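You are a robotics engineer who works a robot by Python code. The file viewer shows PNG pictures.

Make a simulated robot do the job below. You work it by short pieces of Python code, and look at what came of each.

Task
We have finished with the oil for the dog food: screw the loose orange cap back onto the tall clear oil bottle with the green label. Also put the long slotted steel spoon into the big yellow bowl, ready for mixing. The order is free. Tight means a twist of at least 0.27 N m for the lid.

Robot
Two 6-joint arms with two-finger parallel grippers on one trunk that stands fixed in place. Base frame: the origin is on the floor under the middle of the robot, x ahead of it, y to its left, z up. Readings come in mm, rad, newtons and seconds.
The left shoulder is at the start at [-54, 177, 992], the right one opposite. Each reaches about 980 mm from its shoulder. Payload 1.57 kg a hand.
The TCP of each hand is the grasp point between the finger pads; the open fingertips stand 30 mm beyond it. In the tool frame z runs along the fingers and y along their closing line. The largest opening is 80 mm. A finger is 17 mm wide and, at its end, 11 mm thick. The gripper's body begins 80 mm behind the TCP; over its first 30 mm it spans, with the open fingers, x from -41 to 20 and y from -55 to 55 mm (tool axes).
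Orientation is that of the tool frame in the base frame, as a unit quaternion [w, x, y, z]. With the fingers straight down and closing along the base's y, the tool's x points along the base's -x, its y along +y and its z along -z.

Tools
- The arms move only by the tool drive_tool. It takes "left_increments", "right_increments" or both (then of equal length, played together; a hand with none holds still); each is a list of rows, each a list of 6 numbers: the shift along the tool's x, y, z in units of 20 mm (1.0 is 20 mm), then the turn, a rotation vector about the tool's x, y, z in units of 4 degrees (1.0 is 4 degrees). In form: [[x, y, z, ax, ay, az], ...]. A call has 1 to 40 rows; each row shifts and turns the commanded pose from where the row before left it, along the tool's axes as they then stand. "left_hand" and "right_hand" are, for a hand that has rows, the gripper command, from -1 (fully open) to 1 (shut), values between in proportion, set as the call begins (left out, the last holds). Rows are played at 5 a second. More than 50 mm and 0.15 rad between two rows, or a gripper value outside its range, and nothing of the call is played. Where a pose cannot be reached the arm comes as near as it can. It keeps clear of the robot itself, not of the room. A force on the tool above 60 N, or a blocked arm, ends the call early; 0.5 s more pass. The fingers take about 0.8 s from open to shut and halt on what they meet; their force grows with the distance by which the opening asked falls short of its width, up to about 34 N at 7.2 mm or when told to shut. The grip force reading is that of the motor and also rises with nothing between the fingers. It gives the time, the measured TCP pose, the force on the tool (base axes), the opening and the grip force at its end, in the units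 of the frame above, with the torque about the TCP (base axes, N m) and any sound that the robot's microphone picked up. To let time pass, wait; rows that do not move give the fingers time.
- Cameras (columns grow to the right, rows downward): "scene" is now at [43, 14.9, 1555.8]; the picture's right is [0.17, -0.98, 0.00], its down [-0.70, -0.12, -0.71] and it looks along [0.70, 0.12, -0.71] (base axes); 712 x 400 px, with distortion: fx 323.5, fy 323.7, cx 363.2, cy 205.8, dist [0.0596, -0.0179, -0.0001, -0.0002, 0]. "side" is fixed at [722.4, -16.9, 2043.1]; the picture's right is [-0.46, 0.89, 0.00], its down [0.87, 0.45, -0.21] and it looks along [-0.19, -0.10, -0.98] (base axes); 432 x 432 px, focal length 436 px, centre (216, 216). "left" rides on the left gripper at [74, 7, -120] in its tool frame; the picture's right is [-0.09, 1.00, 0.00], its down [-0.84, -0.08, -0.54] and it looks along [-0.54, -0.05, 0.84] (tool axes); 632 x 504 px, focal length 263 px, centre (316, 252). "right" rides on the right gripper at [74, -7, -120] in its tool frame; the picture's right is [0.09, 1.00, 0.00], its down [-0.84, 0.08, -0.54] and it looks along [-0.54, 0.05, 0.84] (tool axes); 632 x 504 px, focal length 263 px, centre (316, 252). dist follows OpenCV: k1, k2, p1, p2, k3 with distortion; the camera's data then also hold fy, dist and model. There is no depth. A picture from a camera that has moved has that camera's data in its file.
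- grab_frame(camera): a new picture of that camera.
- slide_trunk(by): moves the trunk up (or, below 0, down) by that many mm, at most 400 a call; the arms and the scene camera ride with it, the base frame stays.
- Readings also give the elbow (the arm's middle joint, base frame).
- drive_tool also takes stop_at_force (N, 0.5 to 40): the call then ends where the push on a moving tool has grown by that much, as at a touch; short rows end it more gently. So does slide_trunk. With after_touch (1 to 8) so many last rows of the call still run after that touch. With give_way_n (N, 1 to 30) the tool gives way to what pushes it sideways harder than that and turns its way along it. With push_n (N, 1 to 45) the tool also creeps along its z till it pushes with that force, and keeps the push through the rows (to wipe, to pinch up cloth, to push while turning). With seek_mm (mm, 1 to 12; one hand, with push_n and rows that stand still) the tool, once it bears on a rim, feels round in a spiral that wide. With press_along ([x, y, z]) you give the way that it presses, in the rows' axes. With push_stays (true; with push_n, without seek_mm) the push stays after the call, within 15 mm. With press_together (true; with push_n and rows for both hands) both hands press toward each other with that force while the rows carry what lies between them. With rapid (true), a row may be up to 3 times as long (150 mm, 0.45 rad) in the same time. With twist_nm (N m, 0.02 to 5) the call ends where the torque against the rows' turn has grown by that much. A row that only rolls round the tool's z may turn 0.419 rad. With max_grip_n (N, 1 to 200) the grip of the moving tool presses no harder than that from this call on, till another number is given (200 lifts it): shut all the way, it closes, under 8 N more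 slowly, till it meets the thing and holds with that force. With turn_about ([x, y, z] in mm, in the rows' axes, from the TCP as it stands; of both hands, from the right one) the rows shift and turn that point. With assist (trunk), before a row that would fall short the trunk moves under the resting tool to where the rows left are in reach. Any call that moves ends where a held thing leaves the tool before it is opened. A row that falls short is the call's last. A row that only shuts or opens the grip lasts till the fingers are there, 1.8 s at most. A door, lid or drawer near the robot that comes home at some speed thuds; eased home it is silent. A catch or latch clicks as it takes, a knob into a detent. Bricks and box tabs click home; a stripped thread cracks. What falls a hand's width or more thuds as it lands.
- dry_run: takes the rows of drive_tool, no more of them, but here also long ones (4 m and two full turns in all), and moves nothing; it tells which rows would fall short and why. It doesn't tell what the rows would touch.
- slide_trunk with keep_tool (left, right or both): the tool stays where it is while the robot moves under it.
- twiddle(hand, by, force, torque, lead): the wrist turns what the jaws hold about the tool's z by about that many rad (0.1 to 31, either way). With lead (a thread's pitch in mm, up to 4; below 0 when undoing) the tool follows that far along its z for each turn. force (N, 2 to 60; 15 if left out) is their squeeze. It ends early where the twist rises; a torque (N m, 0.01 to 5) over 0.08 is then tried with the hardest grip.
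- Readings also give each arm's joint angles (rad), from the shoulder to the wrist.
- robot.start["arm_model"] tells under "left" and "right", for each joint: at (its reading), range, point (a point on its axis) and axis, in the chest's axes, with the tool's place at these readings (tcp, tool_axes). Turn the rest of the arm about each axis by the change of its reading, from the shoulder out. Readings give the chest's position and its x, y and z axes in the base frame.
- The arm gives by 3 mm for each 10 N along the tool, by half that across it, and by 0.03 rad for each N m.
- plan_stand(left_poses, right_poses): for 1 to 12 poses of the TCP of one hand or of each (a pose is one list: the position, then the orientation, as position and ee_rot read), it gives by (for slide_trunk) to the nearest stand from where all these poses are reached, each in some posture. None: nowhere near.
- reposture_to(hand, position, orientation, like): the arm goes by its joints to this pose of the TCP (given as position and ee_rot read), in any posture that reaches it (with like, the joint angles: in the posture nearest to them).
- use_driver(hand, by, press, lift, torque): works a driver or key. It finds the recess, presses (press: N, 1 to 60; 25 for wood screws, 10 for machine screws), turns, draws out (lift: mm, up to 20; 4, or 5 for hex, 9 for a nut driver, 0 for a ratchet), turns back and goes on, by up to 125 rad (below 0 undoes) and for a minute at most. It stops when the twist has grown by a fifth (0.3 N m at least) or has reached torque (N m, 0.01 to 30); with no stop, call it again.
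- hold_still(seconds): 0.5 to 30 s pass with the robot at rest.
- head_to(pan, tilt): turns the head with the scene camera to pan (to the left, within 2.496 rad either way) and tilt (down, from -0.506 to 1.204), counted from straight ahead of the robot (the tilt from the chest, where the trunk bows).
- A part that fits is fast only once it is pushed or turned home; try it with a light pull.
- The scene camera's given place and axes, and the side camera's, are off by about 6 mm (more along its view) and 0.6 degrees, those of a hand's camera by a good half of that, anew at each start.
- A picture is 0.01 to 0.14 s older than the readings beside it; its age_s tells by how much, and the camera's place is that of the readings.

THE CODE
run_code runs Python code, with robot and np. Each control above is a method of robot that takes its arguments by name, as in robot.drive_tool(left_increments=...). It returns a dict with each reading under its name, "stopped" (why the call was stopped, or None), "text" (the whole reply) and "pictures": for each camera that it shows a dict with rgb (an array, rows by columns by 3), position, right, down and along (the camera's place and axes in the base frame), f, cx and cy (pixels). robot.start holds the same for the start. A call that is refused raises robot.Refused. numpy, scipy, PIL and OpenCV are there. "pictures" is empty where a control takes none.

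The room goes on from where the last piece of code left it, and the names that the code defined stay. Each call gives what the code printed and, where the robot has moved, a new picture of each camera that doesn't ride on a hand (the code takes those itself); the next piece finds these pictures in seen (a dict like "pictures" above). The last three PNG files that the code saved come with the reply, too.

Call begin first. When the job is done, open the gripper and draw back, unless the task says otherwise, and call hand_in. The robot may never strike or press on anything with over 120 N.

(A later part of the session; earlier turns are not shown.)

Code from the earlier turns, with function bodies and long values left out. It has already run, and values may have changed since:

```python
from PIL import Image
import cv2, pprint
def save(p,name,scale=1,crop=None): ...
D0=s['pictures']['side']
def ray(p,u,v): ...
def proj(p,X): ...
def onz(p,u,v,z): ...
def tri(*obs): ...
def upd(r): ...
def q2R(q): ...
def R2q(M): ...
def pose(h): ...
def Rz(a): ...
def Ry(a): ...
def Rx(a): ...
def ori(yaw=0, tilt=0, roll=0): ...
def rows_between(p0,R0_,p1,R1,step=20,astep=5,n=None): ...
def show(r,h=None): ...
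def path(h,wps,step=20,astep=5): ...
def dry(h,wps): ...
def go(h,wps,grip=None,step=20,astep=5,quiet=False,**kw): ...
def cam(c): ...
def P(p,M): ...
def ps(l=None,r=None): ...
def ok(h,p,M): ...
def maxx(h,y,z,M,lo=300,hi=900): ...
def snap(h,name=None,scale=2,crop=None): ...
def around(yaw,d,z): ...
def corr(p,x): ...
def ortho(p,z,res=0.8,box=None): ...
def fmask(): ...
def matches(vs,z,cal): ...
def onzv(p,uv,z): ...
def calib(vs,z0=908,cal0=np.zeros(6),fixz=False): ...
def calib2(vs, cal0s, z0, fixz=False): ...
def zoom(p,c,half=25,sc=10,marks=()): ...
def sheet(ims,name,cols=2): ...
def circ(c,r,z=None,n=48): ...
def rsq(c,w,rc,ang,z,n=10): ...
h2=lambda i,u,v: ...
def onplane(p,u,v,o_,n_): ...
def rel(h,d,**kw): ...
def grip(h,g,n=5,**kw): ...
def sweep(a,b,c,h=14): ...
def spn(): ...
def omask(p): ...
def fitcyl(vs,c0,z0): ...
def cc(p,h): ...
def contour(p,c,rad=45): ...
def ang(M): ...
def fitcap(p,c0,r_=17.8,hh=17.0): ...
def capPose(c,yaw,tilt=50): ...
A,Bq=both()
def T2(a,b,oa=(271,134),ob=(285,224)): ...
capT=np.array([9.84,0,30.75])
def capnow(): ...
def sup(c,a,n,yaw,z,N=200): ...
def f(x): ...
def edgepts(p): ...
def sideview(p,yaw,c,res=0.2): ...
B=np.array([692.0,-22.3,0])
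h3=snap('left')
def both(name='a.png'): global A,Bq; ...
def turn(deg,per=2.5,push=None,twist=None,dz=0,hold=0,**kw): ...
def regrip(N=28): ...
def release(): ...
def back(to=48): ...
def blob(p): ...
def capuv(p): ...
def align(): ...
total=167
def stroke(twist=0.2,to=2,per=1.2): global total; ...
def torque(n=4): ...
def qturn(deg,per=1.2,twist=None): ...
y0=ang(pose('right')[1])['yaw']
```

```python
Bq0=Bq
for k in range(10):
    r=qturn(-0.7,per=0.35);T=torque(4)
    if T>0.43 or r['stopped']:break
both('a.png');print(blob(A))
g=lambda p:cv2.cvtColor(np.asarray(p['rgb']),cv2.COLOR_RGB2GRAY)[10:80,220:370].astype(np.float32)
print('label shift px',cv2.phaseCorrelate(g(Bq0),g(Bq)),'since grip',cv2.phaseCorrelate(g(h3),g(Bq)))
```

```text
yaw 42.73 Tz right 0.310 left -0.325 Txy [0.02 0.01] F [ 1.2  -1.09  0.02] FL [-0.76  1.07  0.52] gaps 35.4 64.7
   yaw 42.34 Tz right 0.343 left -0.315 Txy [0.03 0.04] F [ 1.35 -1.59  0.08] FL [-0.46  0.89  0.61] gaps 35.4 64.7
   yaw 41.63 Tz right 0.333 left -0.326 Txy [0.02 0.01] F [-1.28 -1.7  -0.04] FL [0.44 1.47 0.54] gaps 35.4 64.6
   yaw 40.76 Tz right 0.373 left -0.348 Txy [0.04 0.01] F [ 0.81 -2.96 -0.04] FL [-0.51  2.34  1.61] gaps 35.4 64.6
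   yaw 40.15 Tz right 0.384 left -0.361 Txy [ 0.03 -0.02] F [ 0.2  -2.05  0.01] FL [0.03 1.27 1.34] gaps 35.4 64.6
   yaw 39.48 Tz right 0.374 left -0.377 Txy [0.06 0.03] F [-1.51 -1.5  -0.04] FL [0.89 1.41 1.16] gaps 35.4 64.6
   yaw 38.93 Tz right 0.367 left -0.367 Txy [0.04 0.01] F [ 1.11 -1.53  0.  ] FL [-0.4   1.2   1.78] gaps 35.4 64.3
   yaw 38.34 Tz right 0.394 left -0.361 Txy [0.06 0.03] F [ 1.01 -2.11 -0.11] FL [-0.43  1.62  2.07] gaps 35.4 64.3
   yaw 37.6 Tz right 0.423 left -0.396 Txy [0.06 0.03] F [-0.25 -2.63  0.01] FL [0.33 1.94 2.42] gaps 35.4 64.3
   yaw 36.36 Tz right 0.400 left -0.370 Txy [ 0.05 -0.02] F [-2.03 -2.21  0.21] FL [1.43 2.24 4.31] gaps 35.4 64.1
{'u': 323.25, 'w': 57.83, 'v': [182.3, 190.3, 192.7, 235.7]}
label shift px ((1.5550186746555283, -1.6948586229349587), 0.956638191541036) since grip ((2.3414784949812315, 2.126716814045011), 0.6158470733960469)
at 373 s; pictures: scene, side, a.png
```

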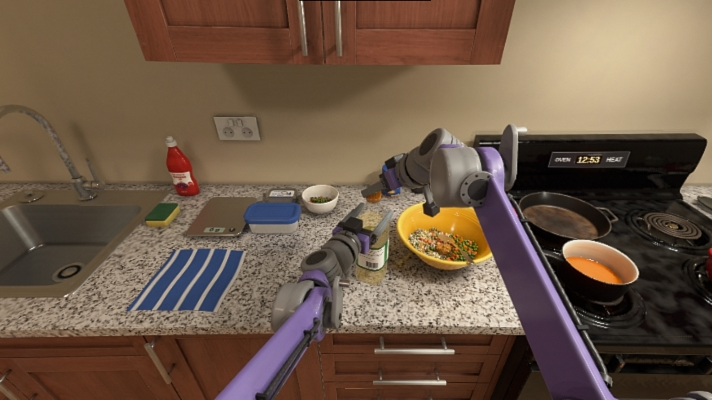

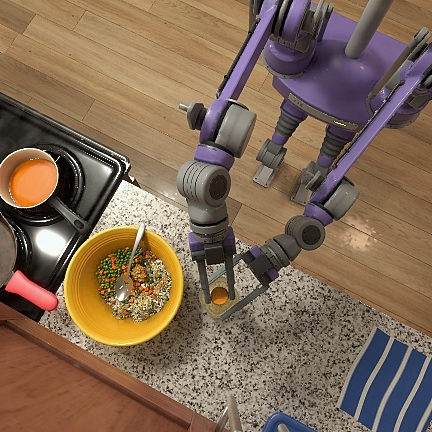

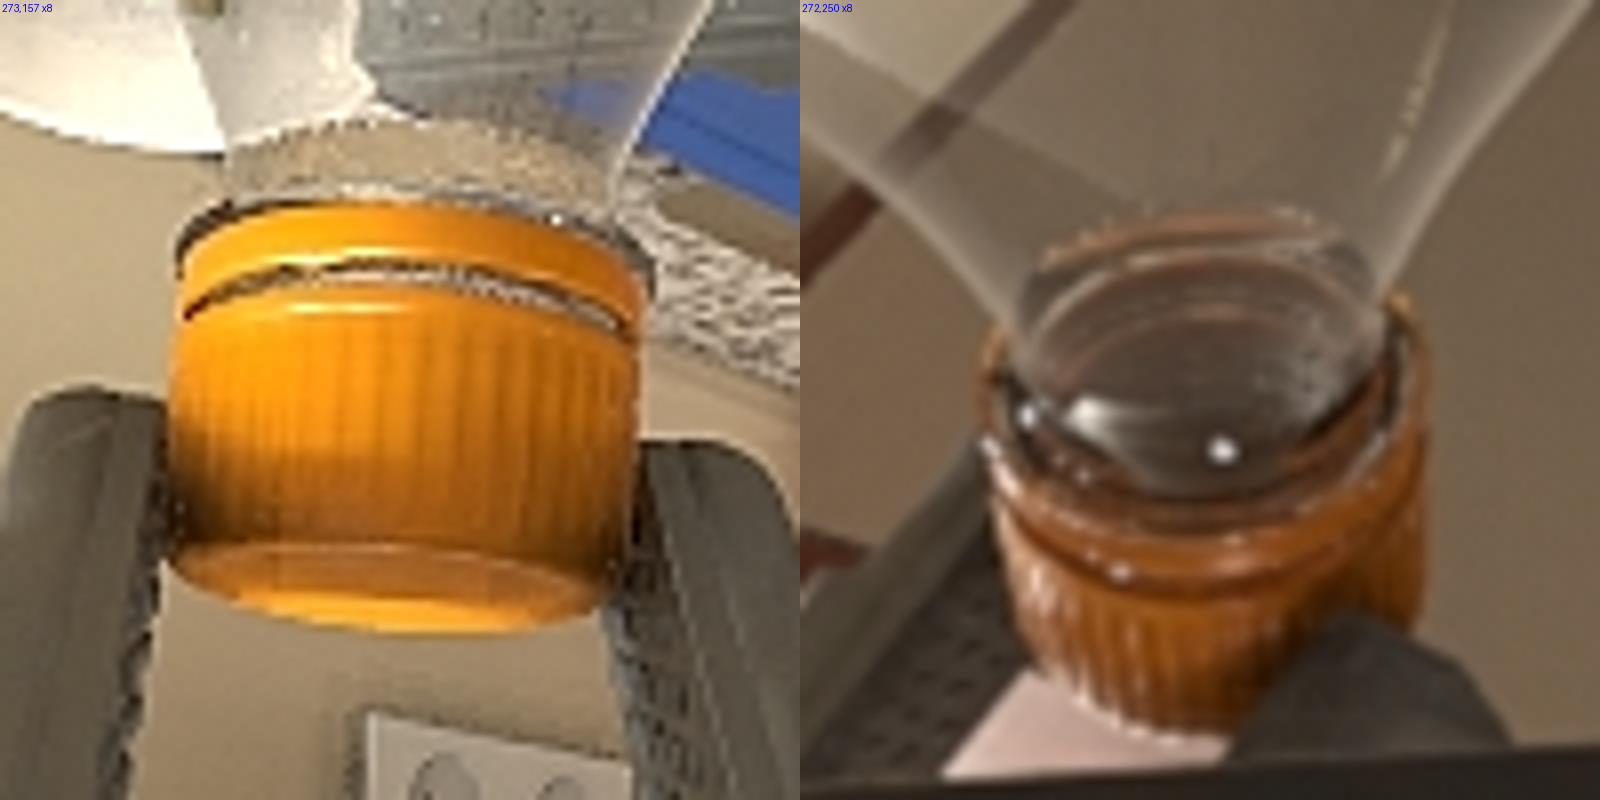

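```python
for k in range(3):
    r=qturn(-1.0,per=0.35);T=torque(4)
    if T>0.45 or r['stopped']:break
r=qturn(0.8,per=0.4);torque(2)
r=grip('right',-0.5,6,max_grip_n=200);show(r,'left')
both('a.png');print(blob(A))
```

```text
yaw 35.91 Tz right 0.437 left -0.410 Txy [0.04 0.01] F [-1.94 -1.91 -0.08] FL [1.45 2.23 5.27] gaps 35.4 64.1
   yaw 34.61 Tz right 0.390 left -0.385 Txy [0.   0.03] F [-1.39 -3.28 -0.21] FL [1.76 2.38 6.06] gaps 35.4 64.0
   yaw 33.69 Tz right 0.433 left -0.420 Txy [-0.1  -0.04] F [-2.21 -2.58  0.1 ] FL [2.08 1.91 6.51] gaps 35.4 63.8
   yaw 34.08 Tz right 0.214 left -0.171 Txy [ 0.03 -0.03] F [-2.16 -1.74  0.22] FL [1.89 1.32 6.66] gaps 35.4 63.4
t 390.4 stopped None
  right [677.4, -30.0, 1199.7] [0.401, -0.266, 0.868, 0.122] F [-0.1, 0.5, 0.2] T [-0.01, -0.01, -0.03] gap 59.5 grip 0.2 q [-0.096, 0.44, 0.0, 1.187, 0.571, 0.716, -0.801] elb [134.1, -163.8, 1278.3]
t 390.4 stopped None
  left [684.3, -18.8, 1118.7] [0.678, 0.158, 0.701, -0.154] F [-1.0, 0.0, 4.0] T [0.06, -0.05, -0.11] gap 63.4 grip 19.1 q [-0.194, 0.384, 0.0, 1.925, 1.932, 0.269, -1.979] elb [116.3, 151.8, 1286.7]
{'u': 323.0, 'w': 58.0, 'v': [181.0, 188.8, 191.2, 234.5]}
at 391 s; pictures: scene, side, a.png
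```

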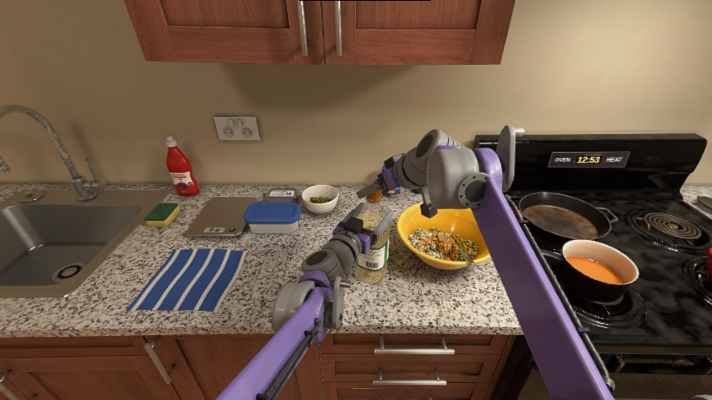

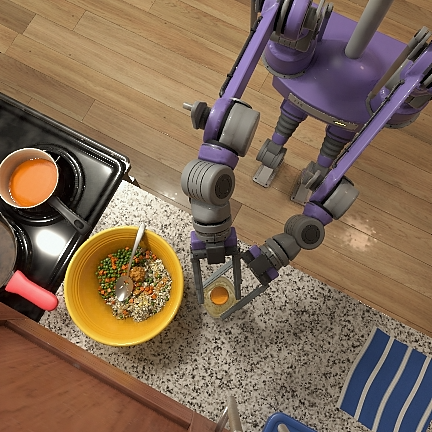

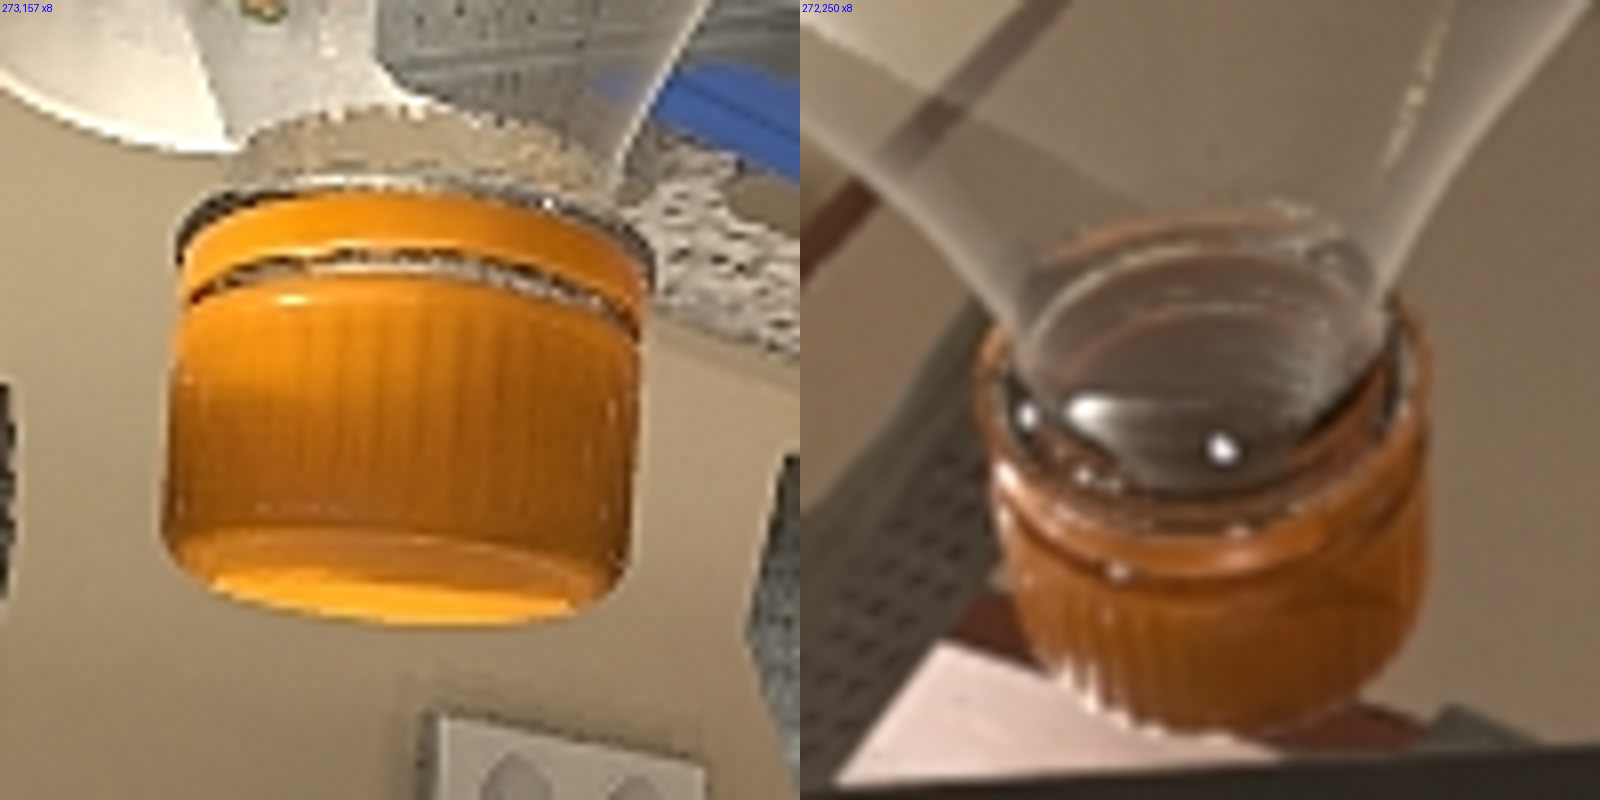

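```python
p,Rc=pose('right')
w=[(p-60*Rc[:,2],Rc),(np.array([540,-170,1240.]),ori(25,45))]
dry('right',w);r=go('right',w,step=10,astep=2)
r=grip('left',-0.8,3);r=grip('left',-1,4,max_grip_n=200)
fw=Rz(-24)[:,0]
r=rel('left',-fw*80+[0,0,2],step=5,stop_at_force=3)
f1=snap('left','a.png',1.5);f2=snap('right','b.png',1.5)
```

```text
every row is in reach
t 399.2 stopped None
  right [537.4, -170.2, 1237.1] [0.377, -0.197, 0.901, 0.085] F [-0.3, -1.4, 0.0] T [0.03, 0.03, 0.0] gap 59.5 grip 0.0 q [0.154, 0.0, 0.0, 1.194, 0.599, 0.819, -0.853] elb [-8.0, -176.8, 1332.2]
t 401.0 stopped None
  left [684.0, -19.8, 1117.6] [0.677, 0.156, 0.703, -0.152] F [-0.6, 0.0, 1.0] T [0.01, 0.01, -0.02] gap 71.7 grip 0.0 q [-0.195, 0.382, 0.0, 1.923, 1.934, 0.267, -1.981] elb [114.7, 153.4, 1290.3]
t 402.3 stopped None
  left [684.0, -19.8, 1117.6] [0.677, 0.157, 0.702, -0.153] F [-0.5, -0.2, 0.0] T [0.02, 0.01, -0.03] gap 79.7 grip 0.0 q [-0.195, 0.382, 0.0, 1.923, 1.934, 0.267, -1.981] elb [114.7, 153.4, 1290.3]
t 406.3 stopped None
  left [611.3, 13.5, 1118.6] [0.677, 0.158, 0.702, -0.153] F [-0.5, 0.5, -1.4] T [0.0, -0.02, -0.01] gap 79.7 grip 0.2 q [-0.154, 0.187, 0.0, 2.023, 1.887, 0.305, -1.932] elb [54.9, 166.7, 1315.5]
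at 407 s; pictures: scene, side, a.png, b.png
```

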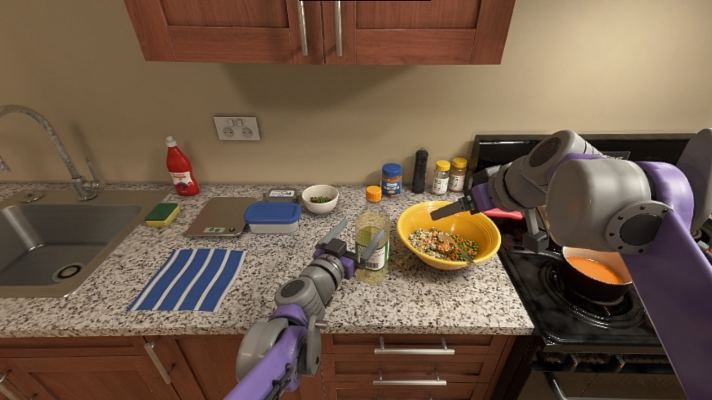

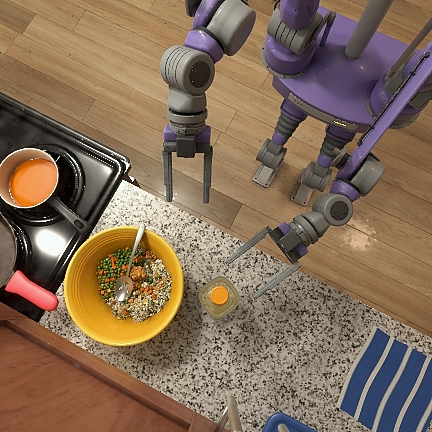

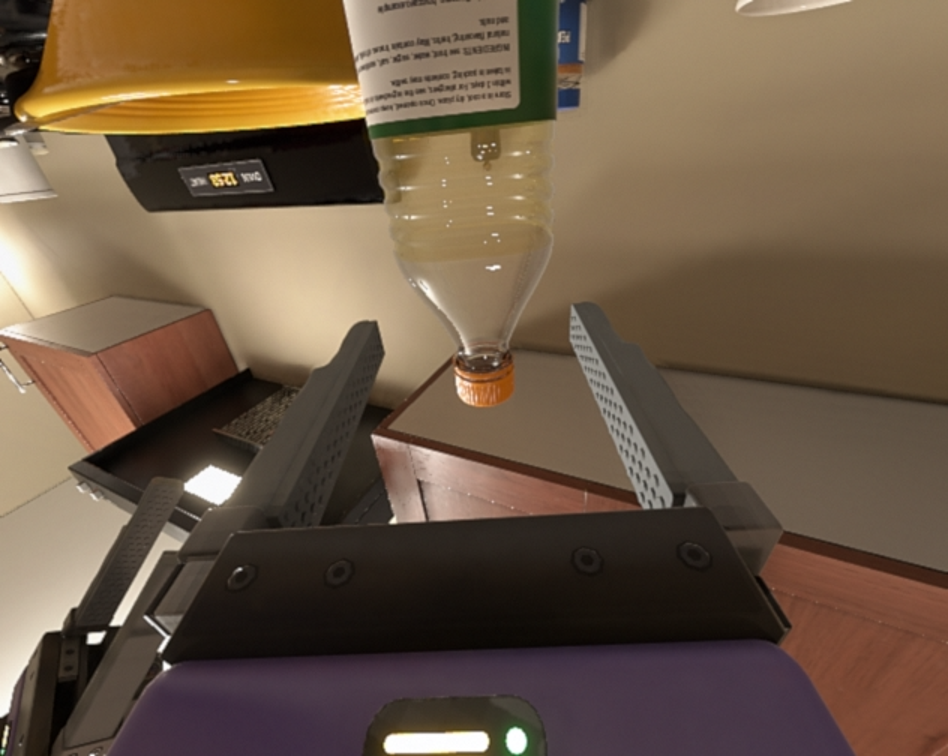

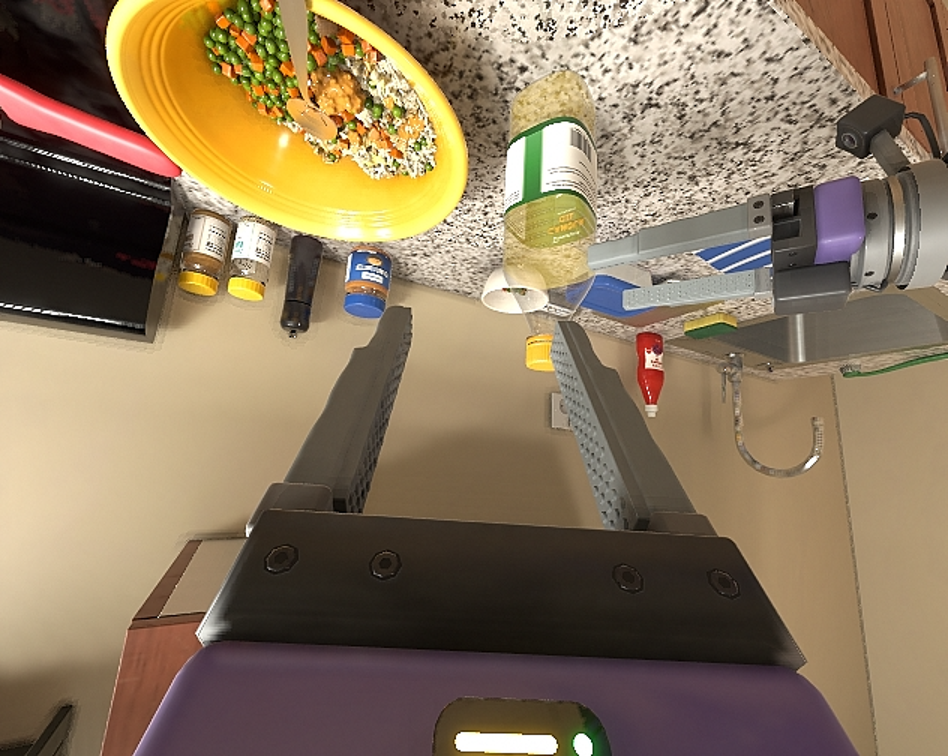

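```python
w=[(around(-24,130,1150),ori(-24,70)),(around(-28,140,1185),ori(-28,55))]
dry('left',w);r=go('left',w,step=10,astep=1.5);f3=snap('left')
w=[([450,200,1190],ori(-10,35))]
dry('left',w);r=go('left',w)
w=[([460,-240,1200],ori(5,22))]
dry('right',w);r=go('right',w,grip=-1)
r=upd(robot.hold_still(seconds=3));show(r)
F3=cc(f3,'left');sheet([zoom(F3,proj(F3,B+[0,0,1172]),half=35,sc=10)],'a.png',1)
f4=snap('right','b.png',2)
Dn=cam('side');sheet([Image.fromarray(np.asarray(p['rgb'])).crop((40,190,340,380)).resize((900,570),Image.BICUBIC) for p in(D0,Dn)],'c.png')
```

```text
every row is in reach
t 415.7 stopped None
  left [568.9, 43.4, 1185.3] [0.447, 0.212, 0.861, -0.113] F [0.1, -0.1, -0.7] T [0.0, 0.01, -0.01] gap 79.7 grip 0.1 q [-0.117, 0.007, 0.0, 1.45, 0.557, 0.579, -0.707] elb [-2.7, 177.9, 1331.9]
every row is in reach
t 418.8 stopped None
  left [448.4, 200.5, 1188.5] [0.303, 0.081, 0.949, -0.022] F [0.4, 0.6, 0.2] T [-0.01, 0.01, 0.02] gap 79.7 grip 0.0 q [0.138, -0.236, 0.0, 1.278, 0.253, 0.846, -0.415] elb [-85.7, 167.3, 1335.3]
every row is in reach
t 421.1 stopped None
  right [459.9, -240.5, 1199.0] [0.187, -0.043, 0.981, 0.005] F [0.4, -0.3, 0.4] T [-0.03, 0.07, 0.0] gap 79.6 grip 0.1 q [0.185, -0.04, 0.0, 1.162, 0.133, 1.066, -0.309] elb [-17.3, -173.5, 1332.9]
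t 424.2 stopped None
  left [448.0, 199.3, 1189.5] [0.303, 0.081, 0.949, -0.022] F [-0.6, 0.2, 0.5] T [0.02, 0.0, 0.01] gap 79.7 grip 0.0 q [0.134, -0.237, 0.0, 1.278, 0.251, 0.846, -0.412] elb [-85.7, 167.3, 1335.3]
  right [458.1, -239.1, 1199.7] [0.19, -0.043, 0.981, 0.006] F [0.7, -1.0, -0.3] T [0.0, 0.01, 0.01] gap 79.6 grip 0.0 q [0.185, -0.045, 0.0, 1.162, 0.136, 1.063, -0.311] elb [-18.1, -175.6, 1331.7]
at 426 s; pictures: scene, side, a.png, b.png, c.png
```

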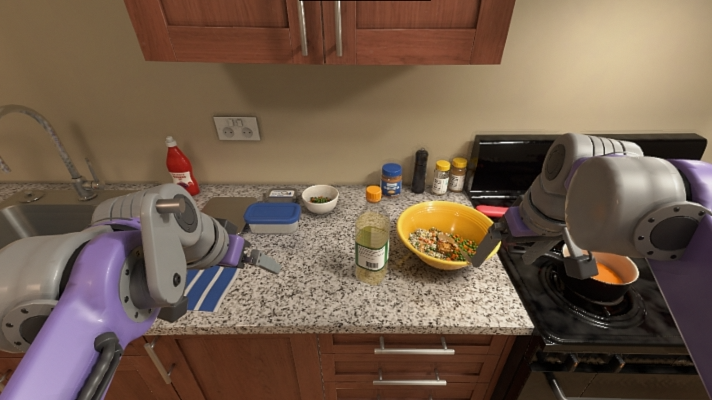

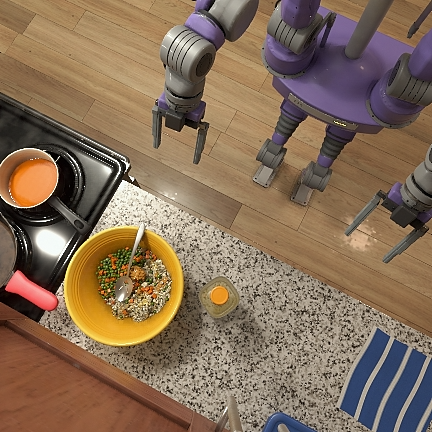

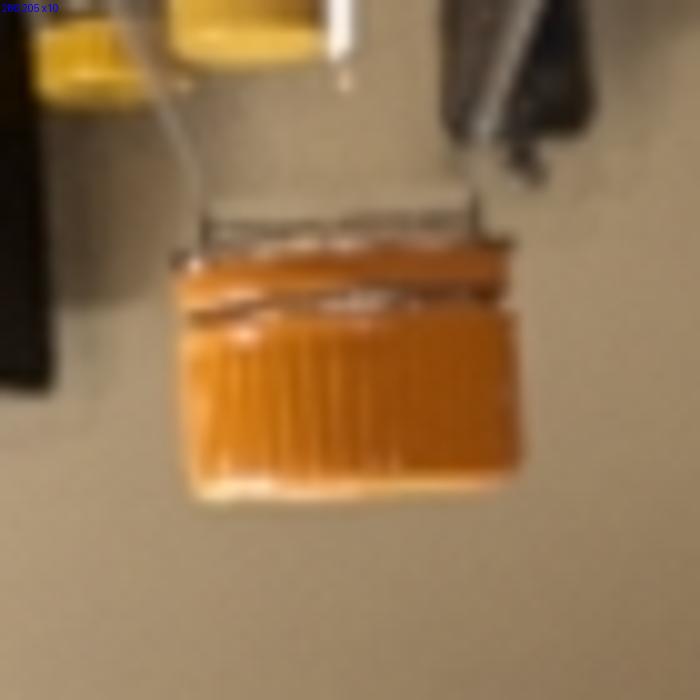

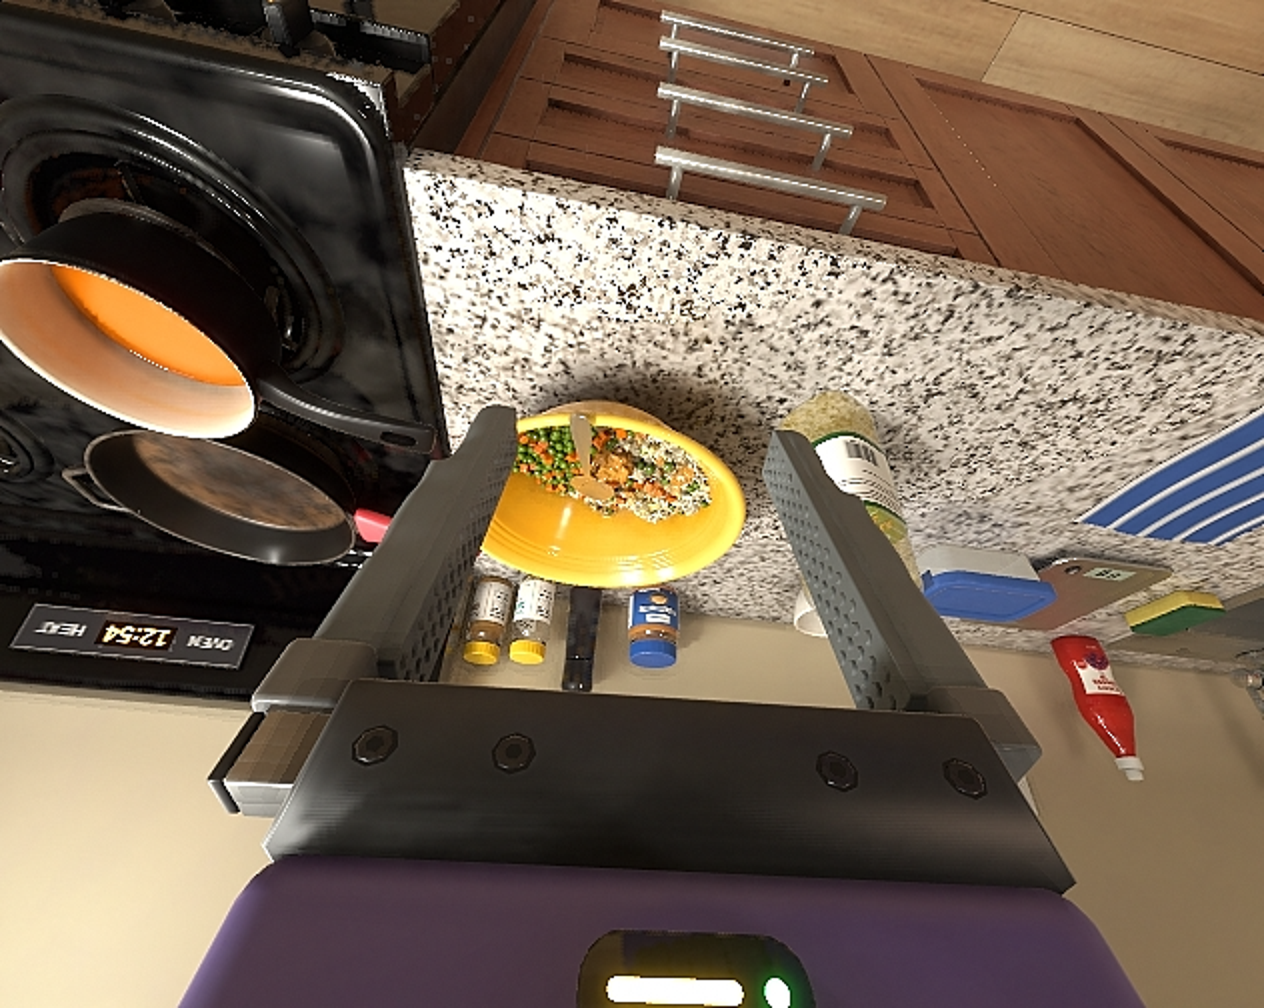

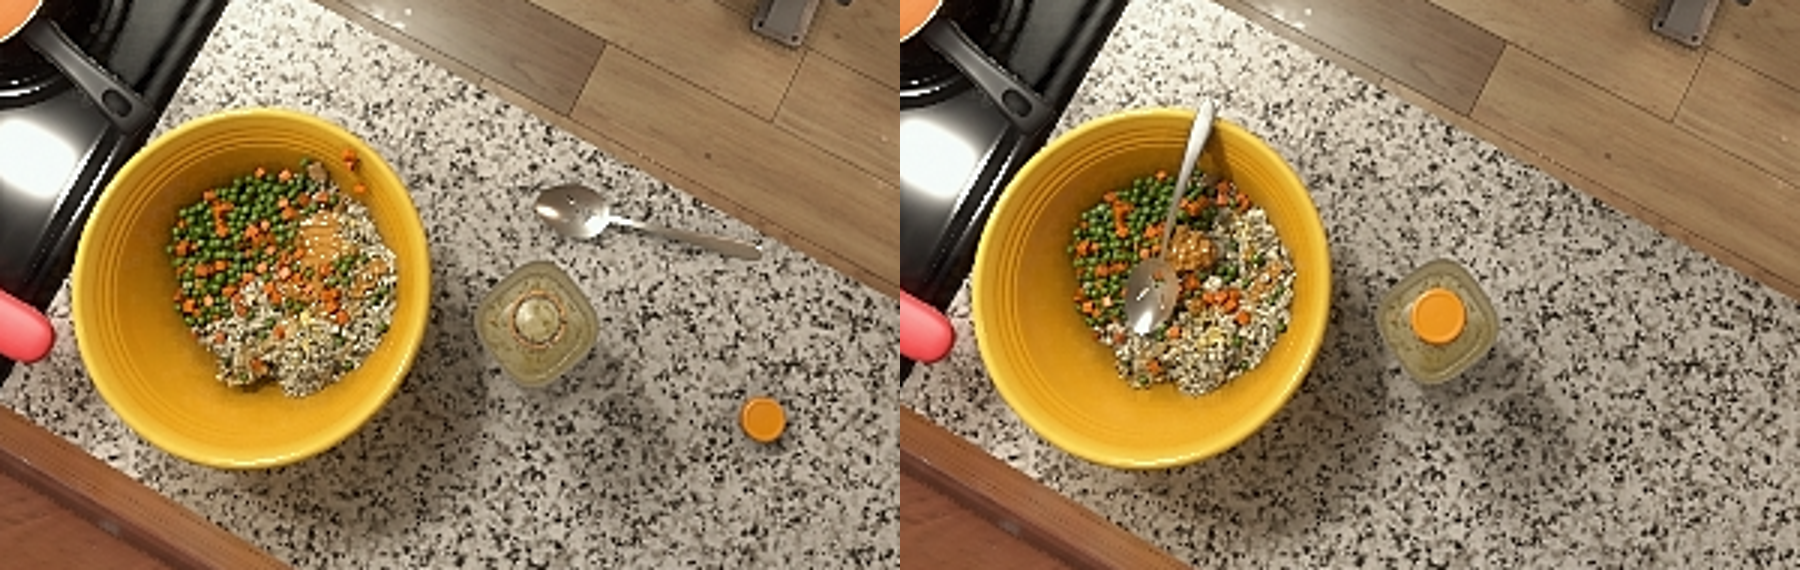

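Request:
hand_in()

```text
Handed in.
```

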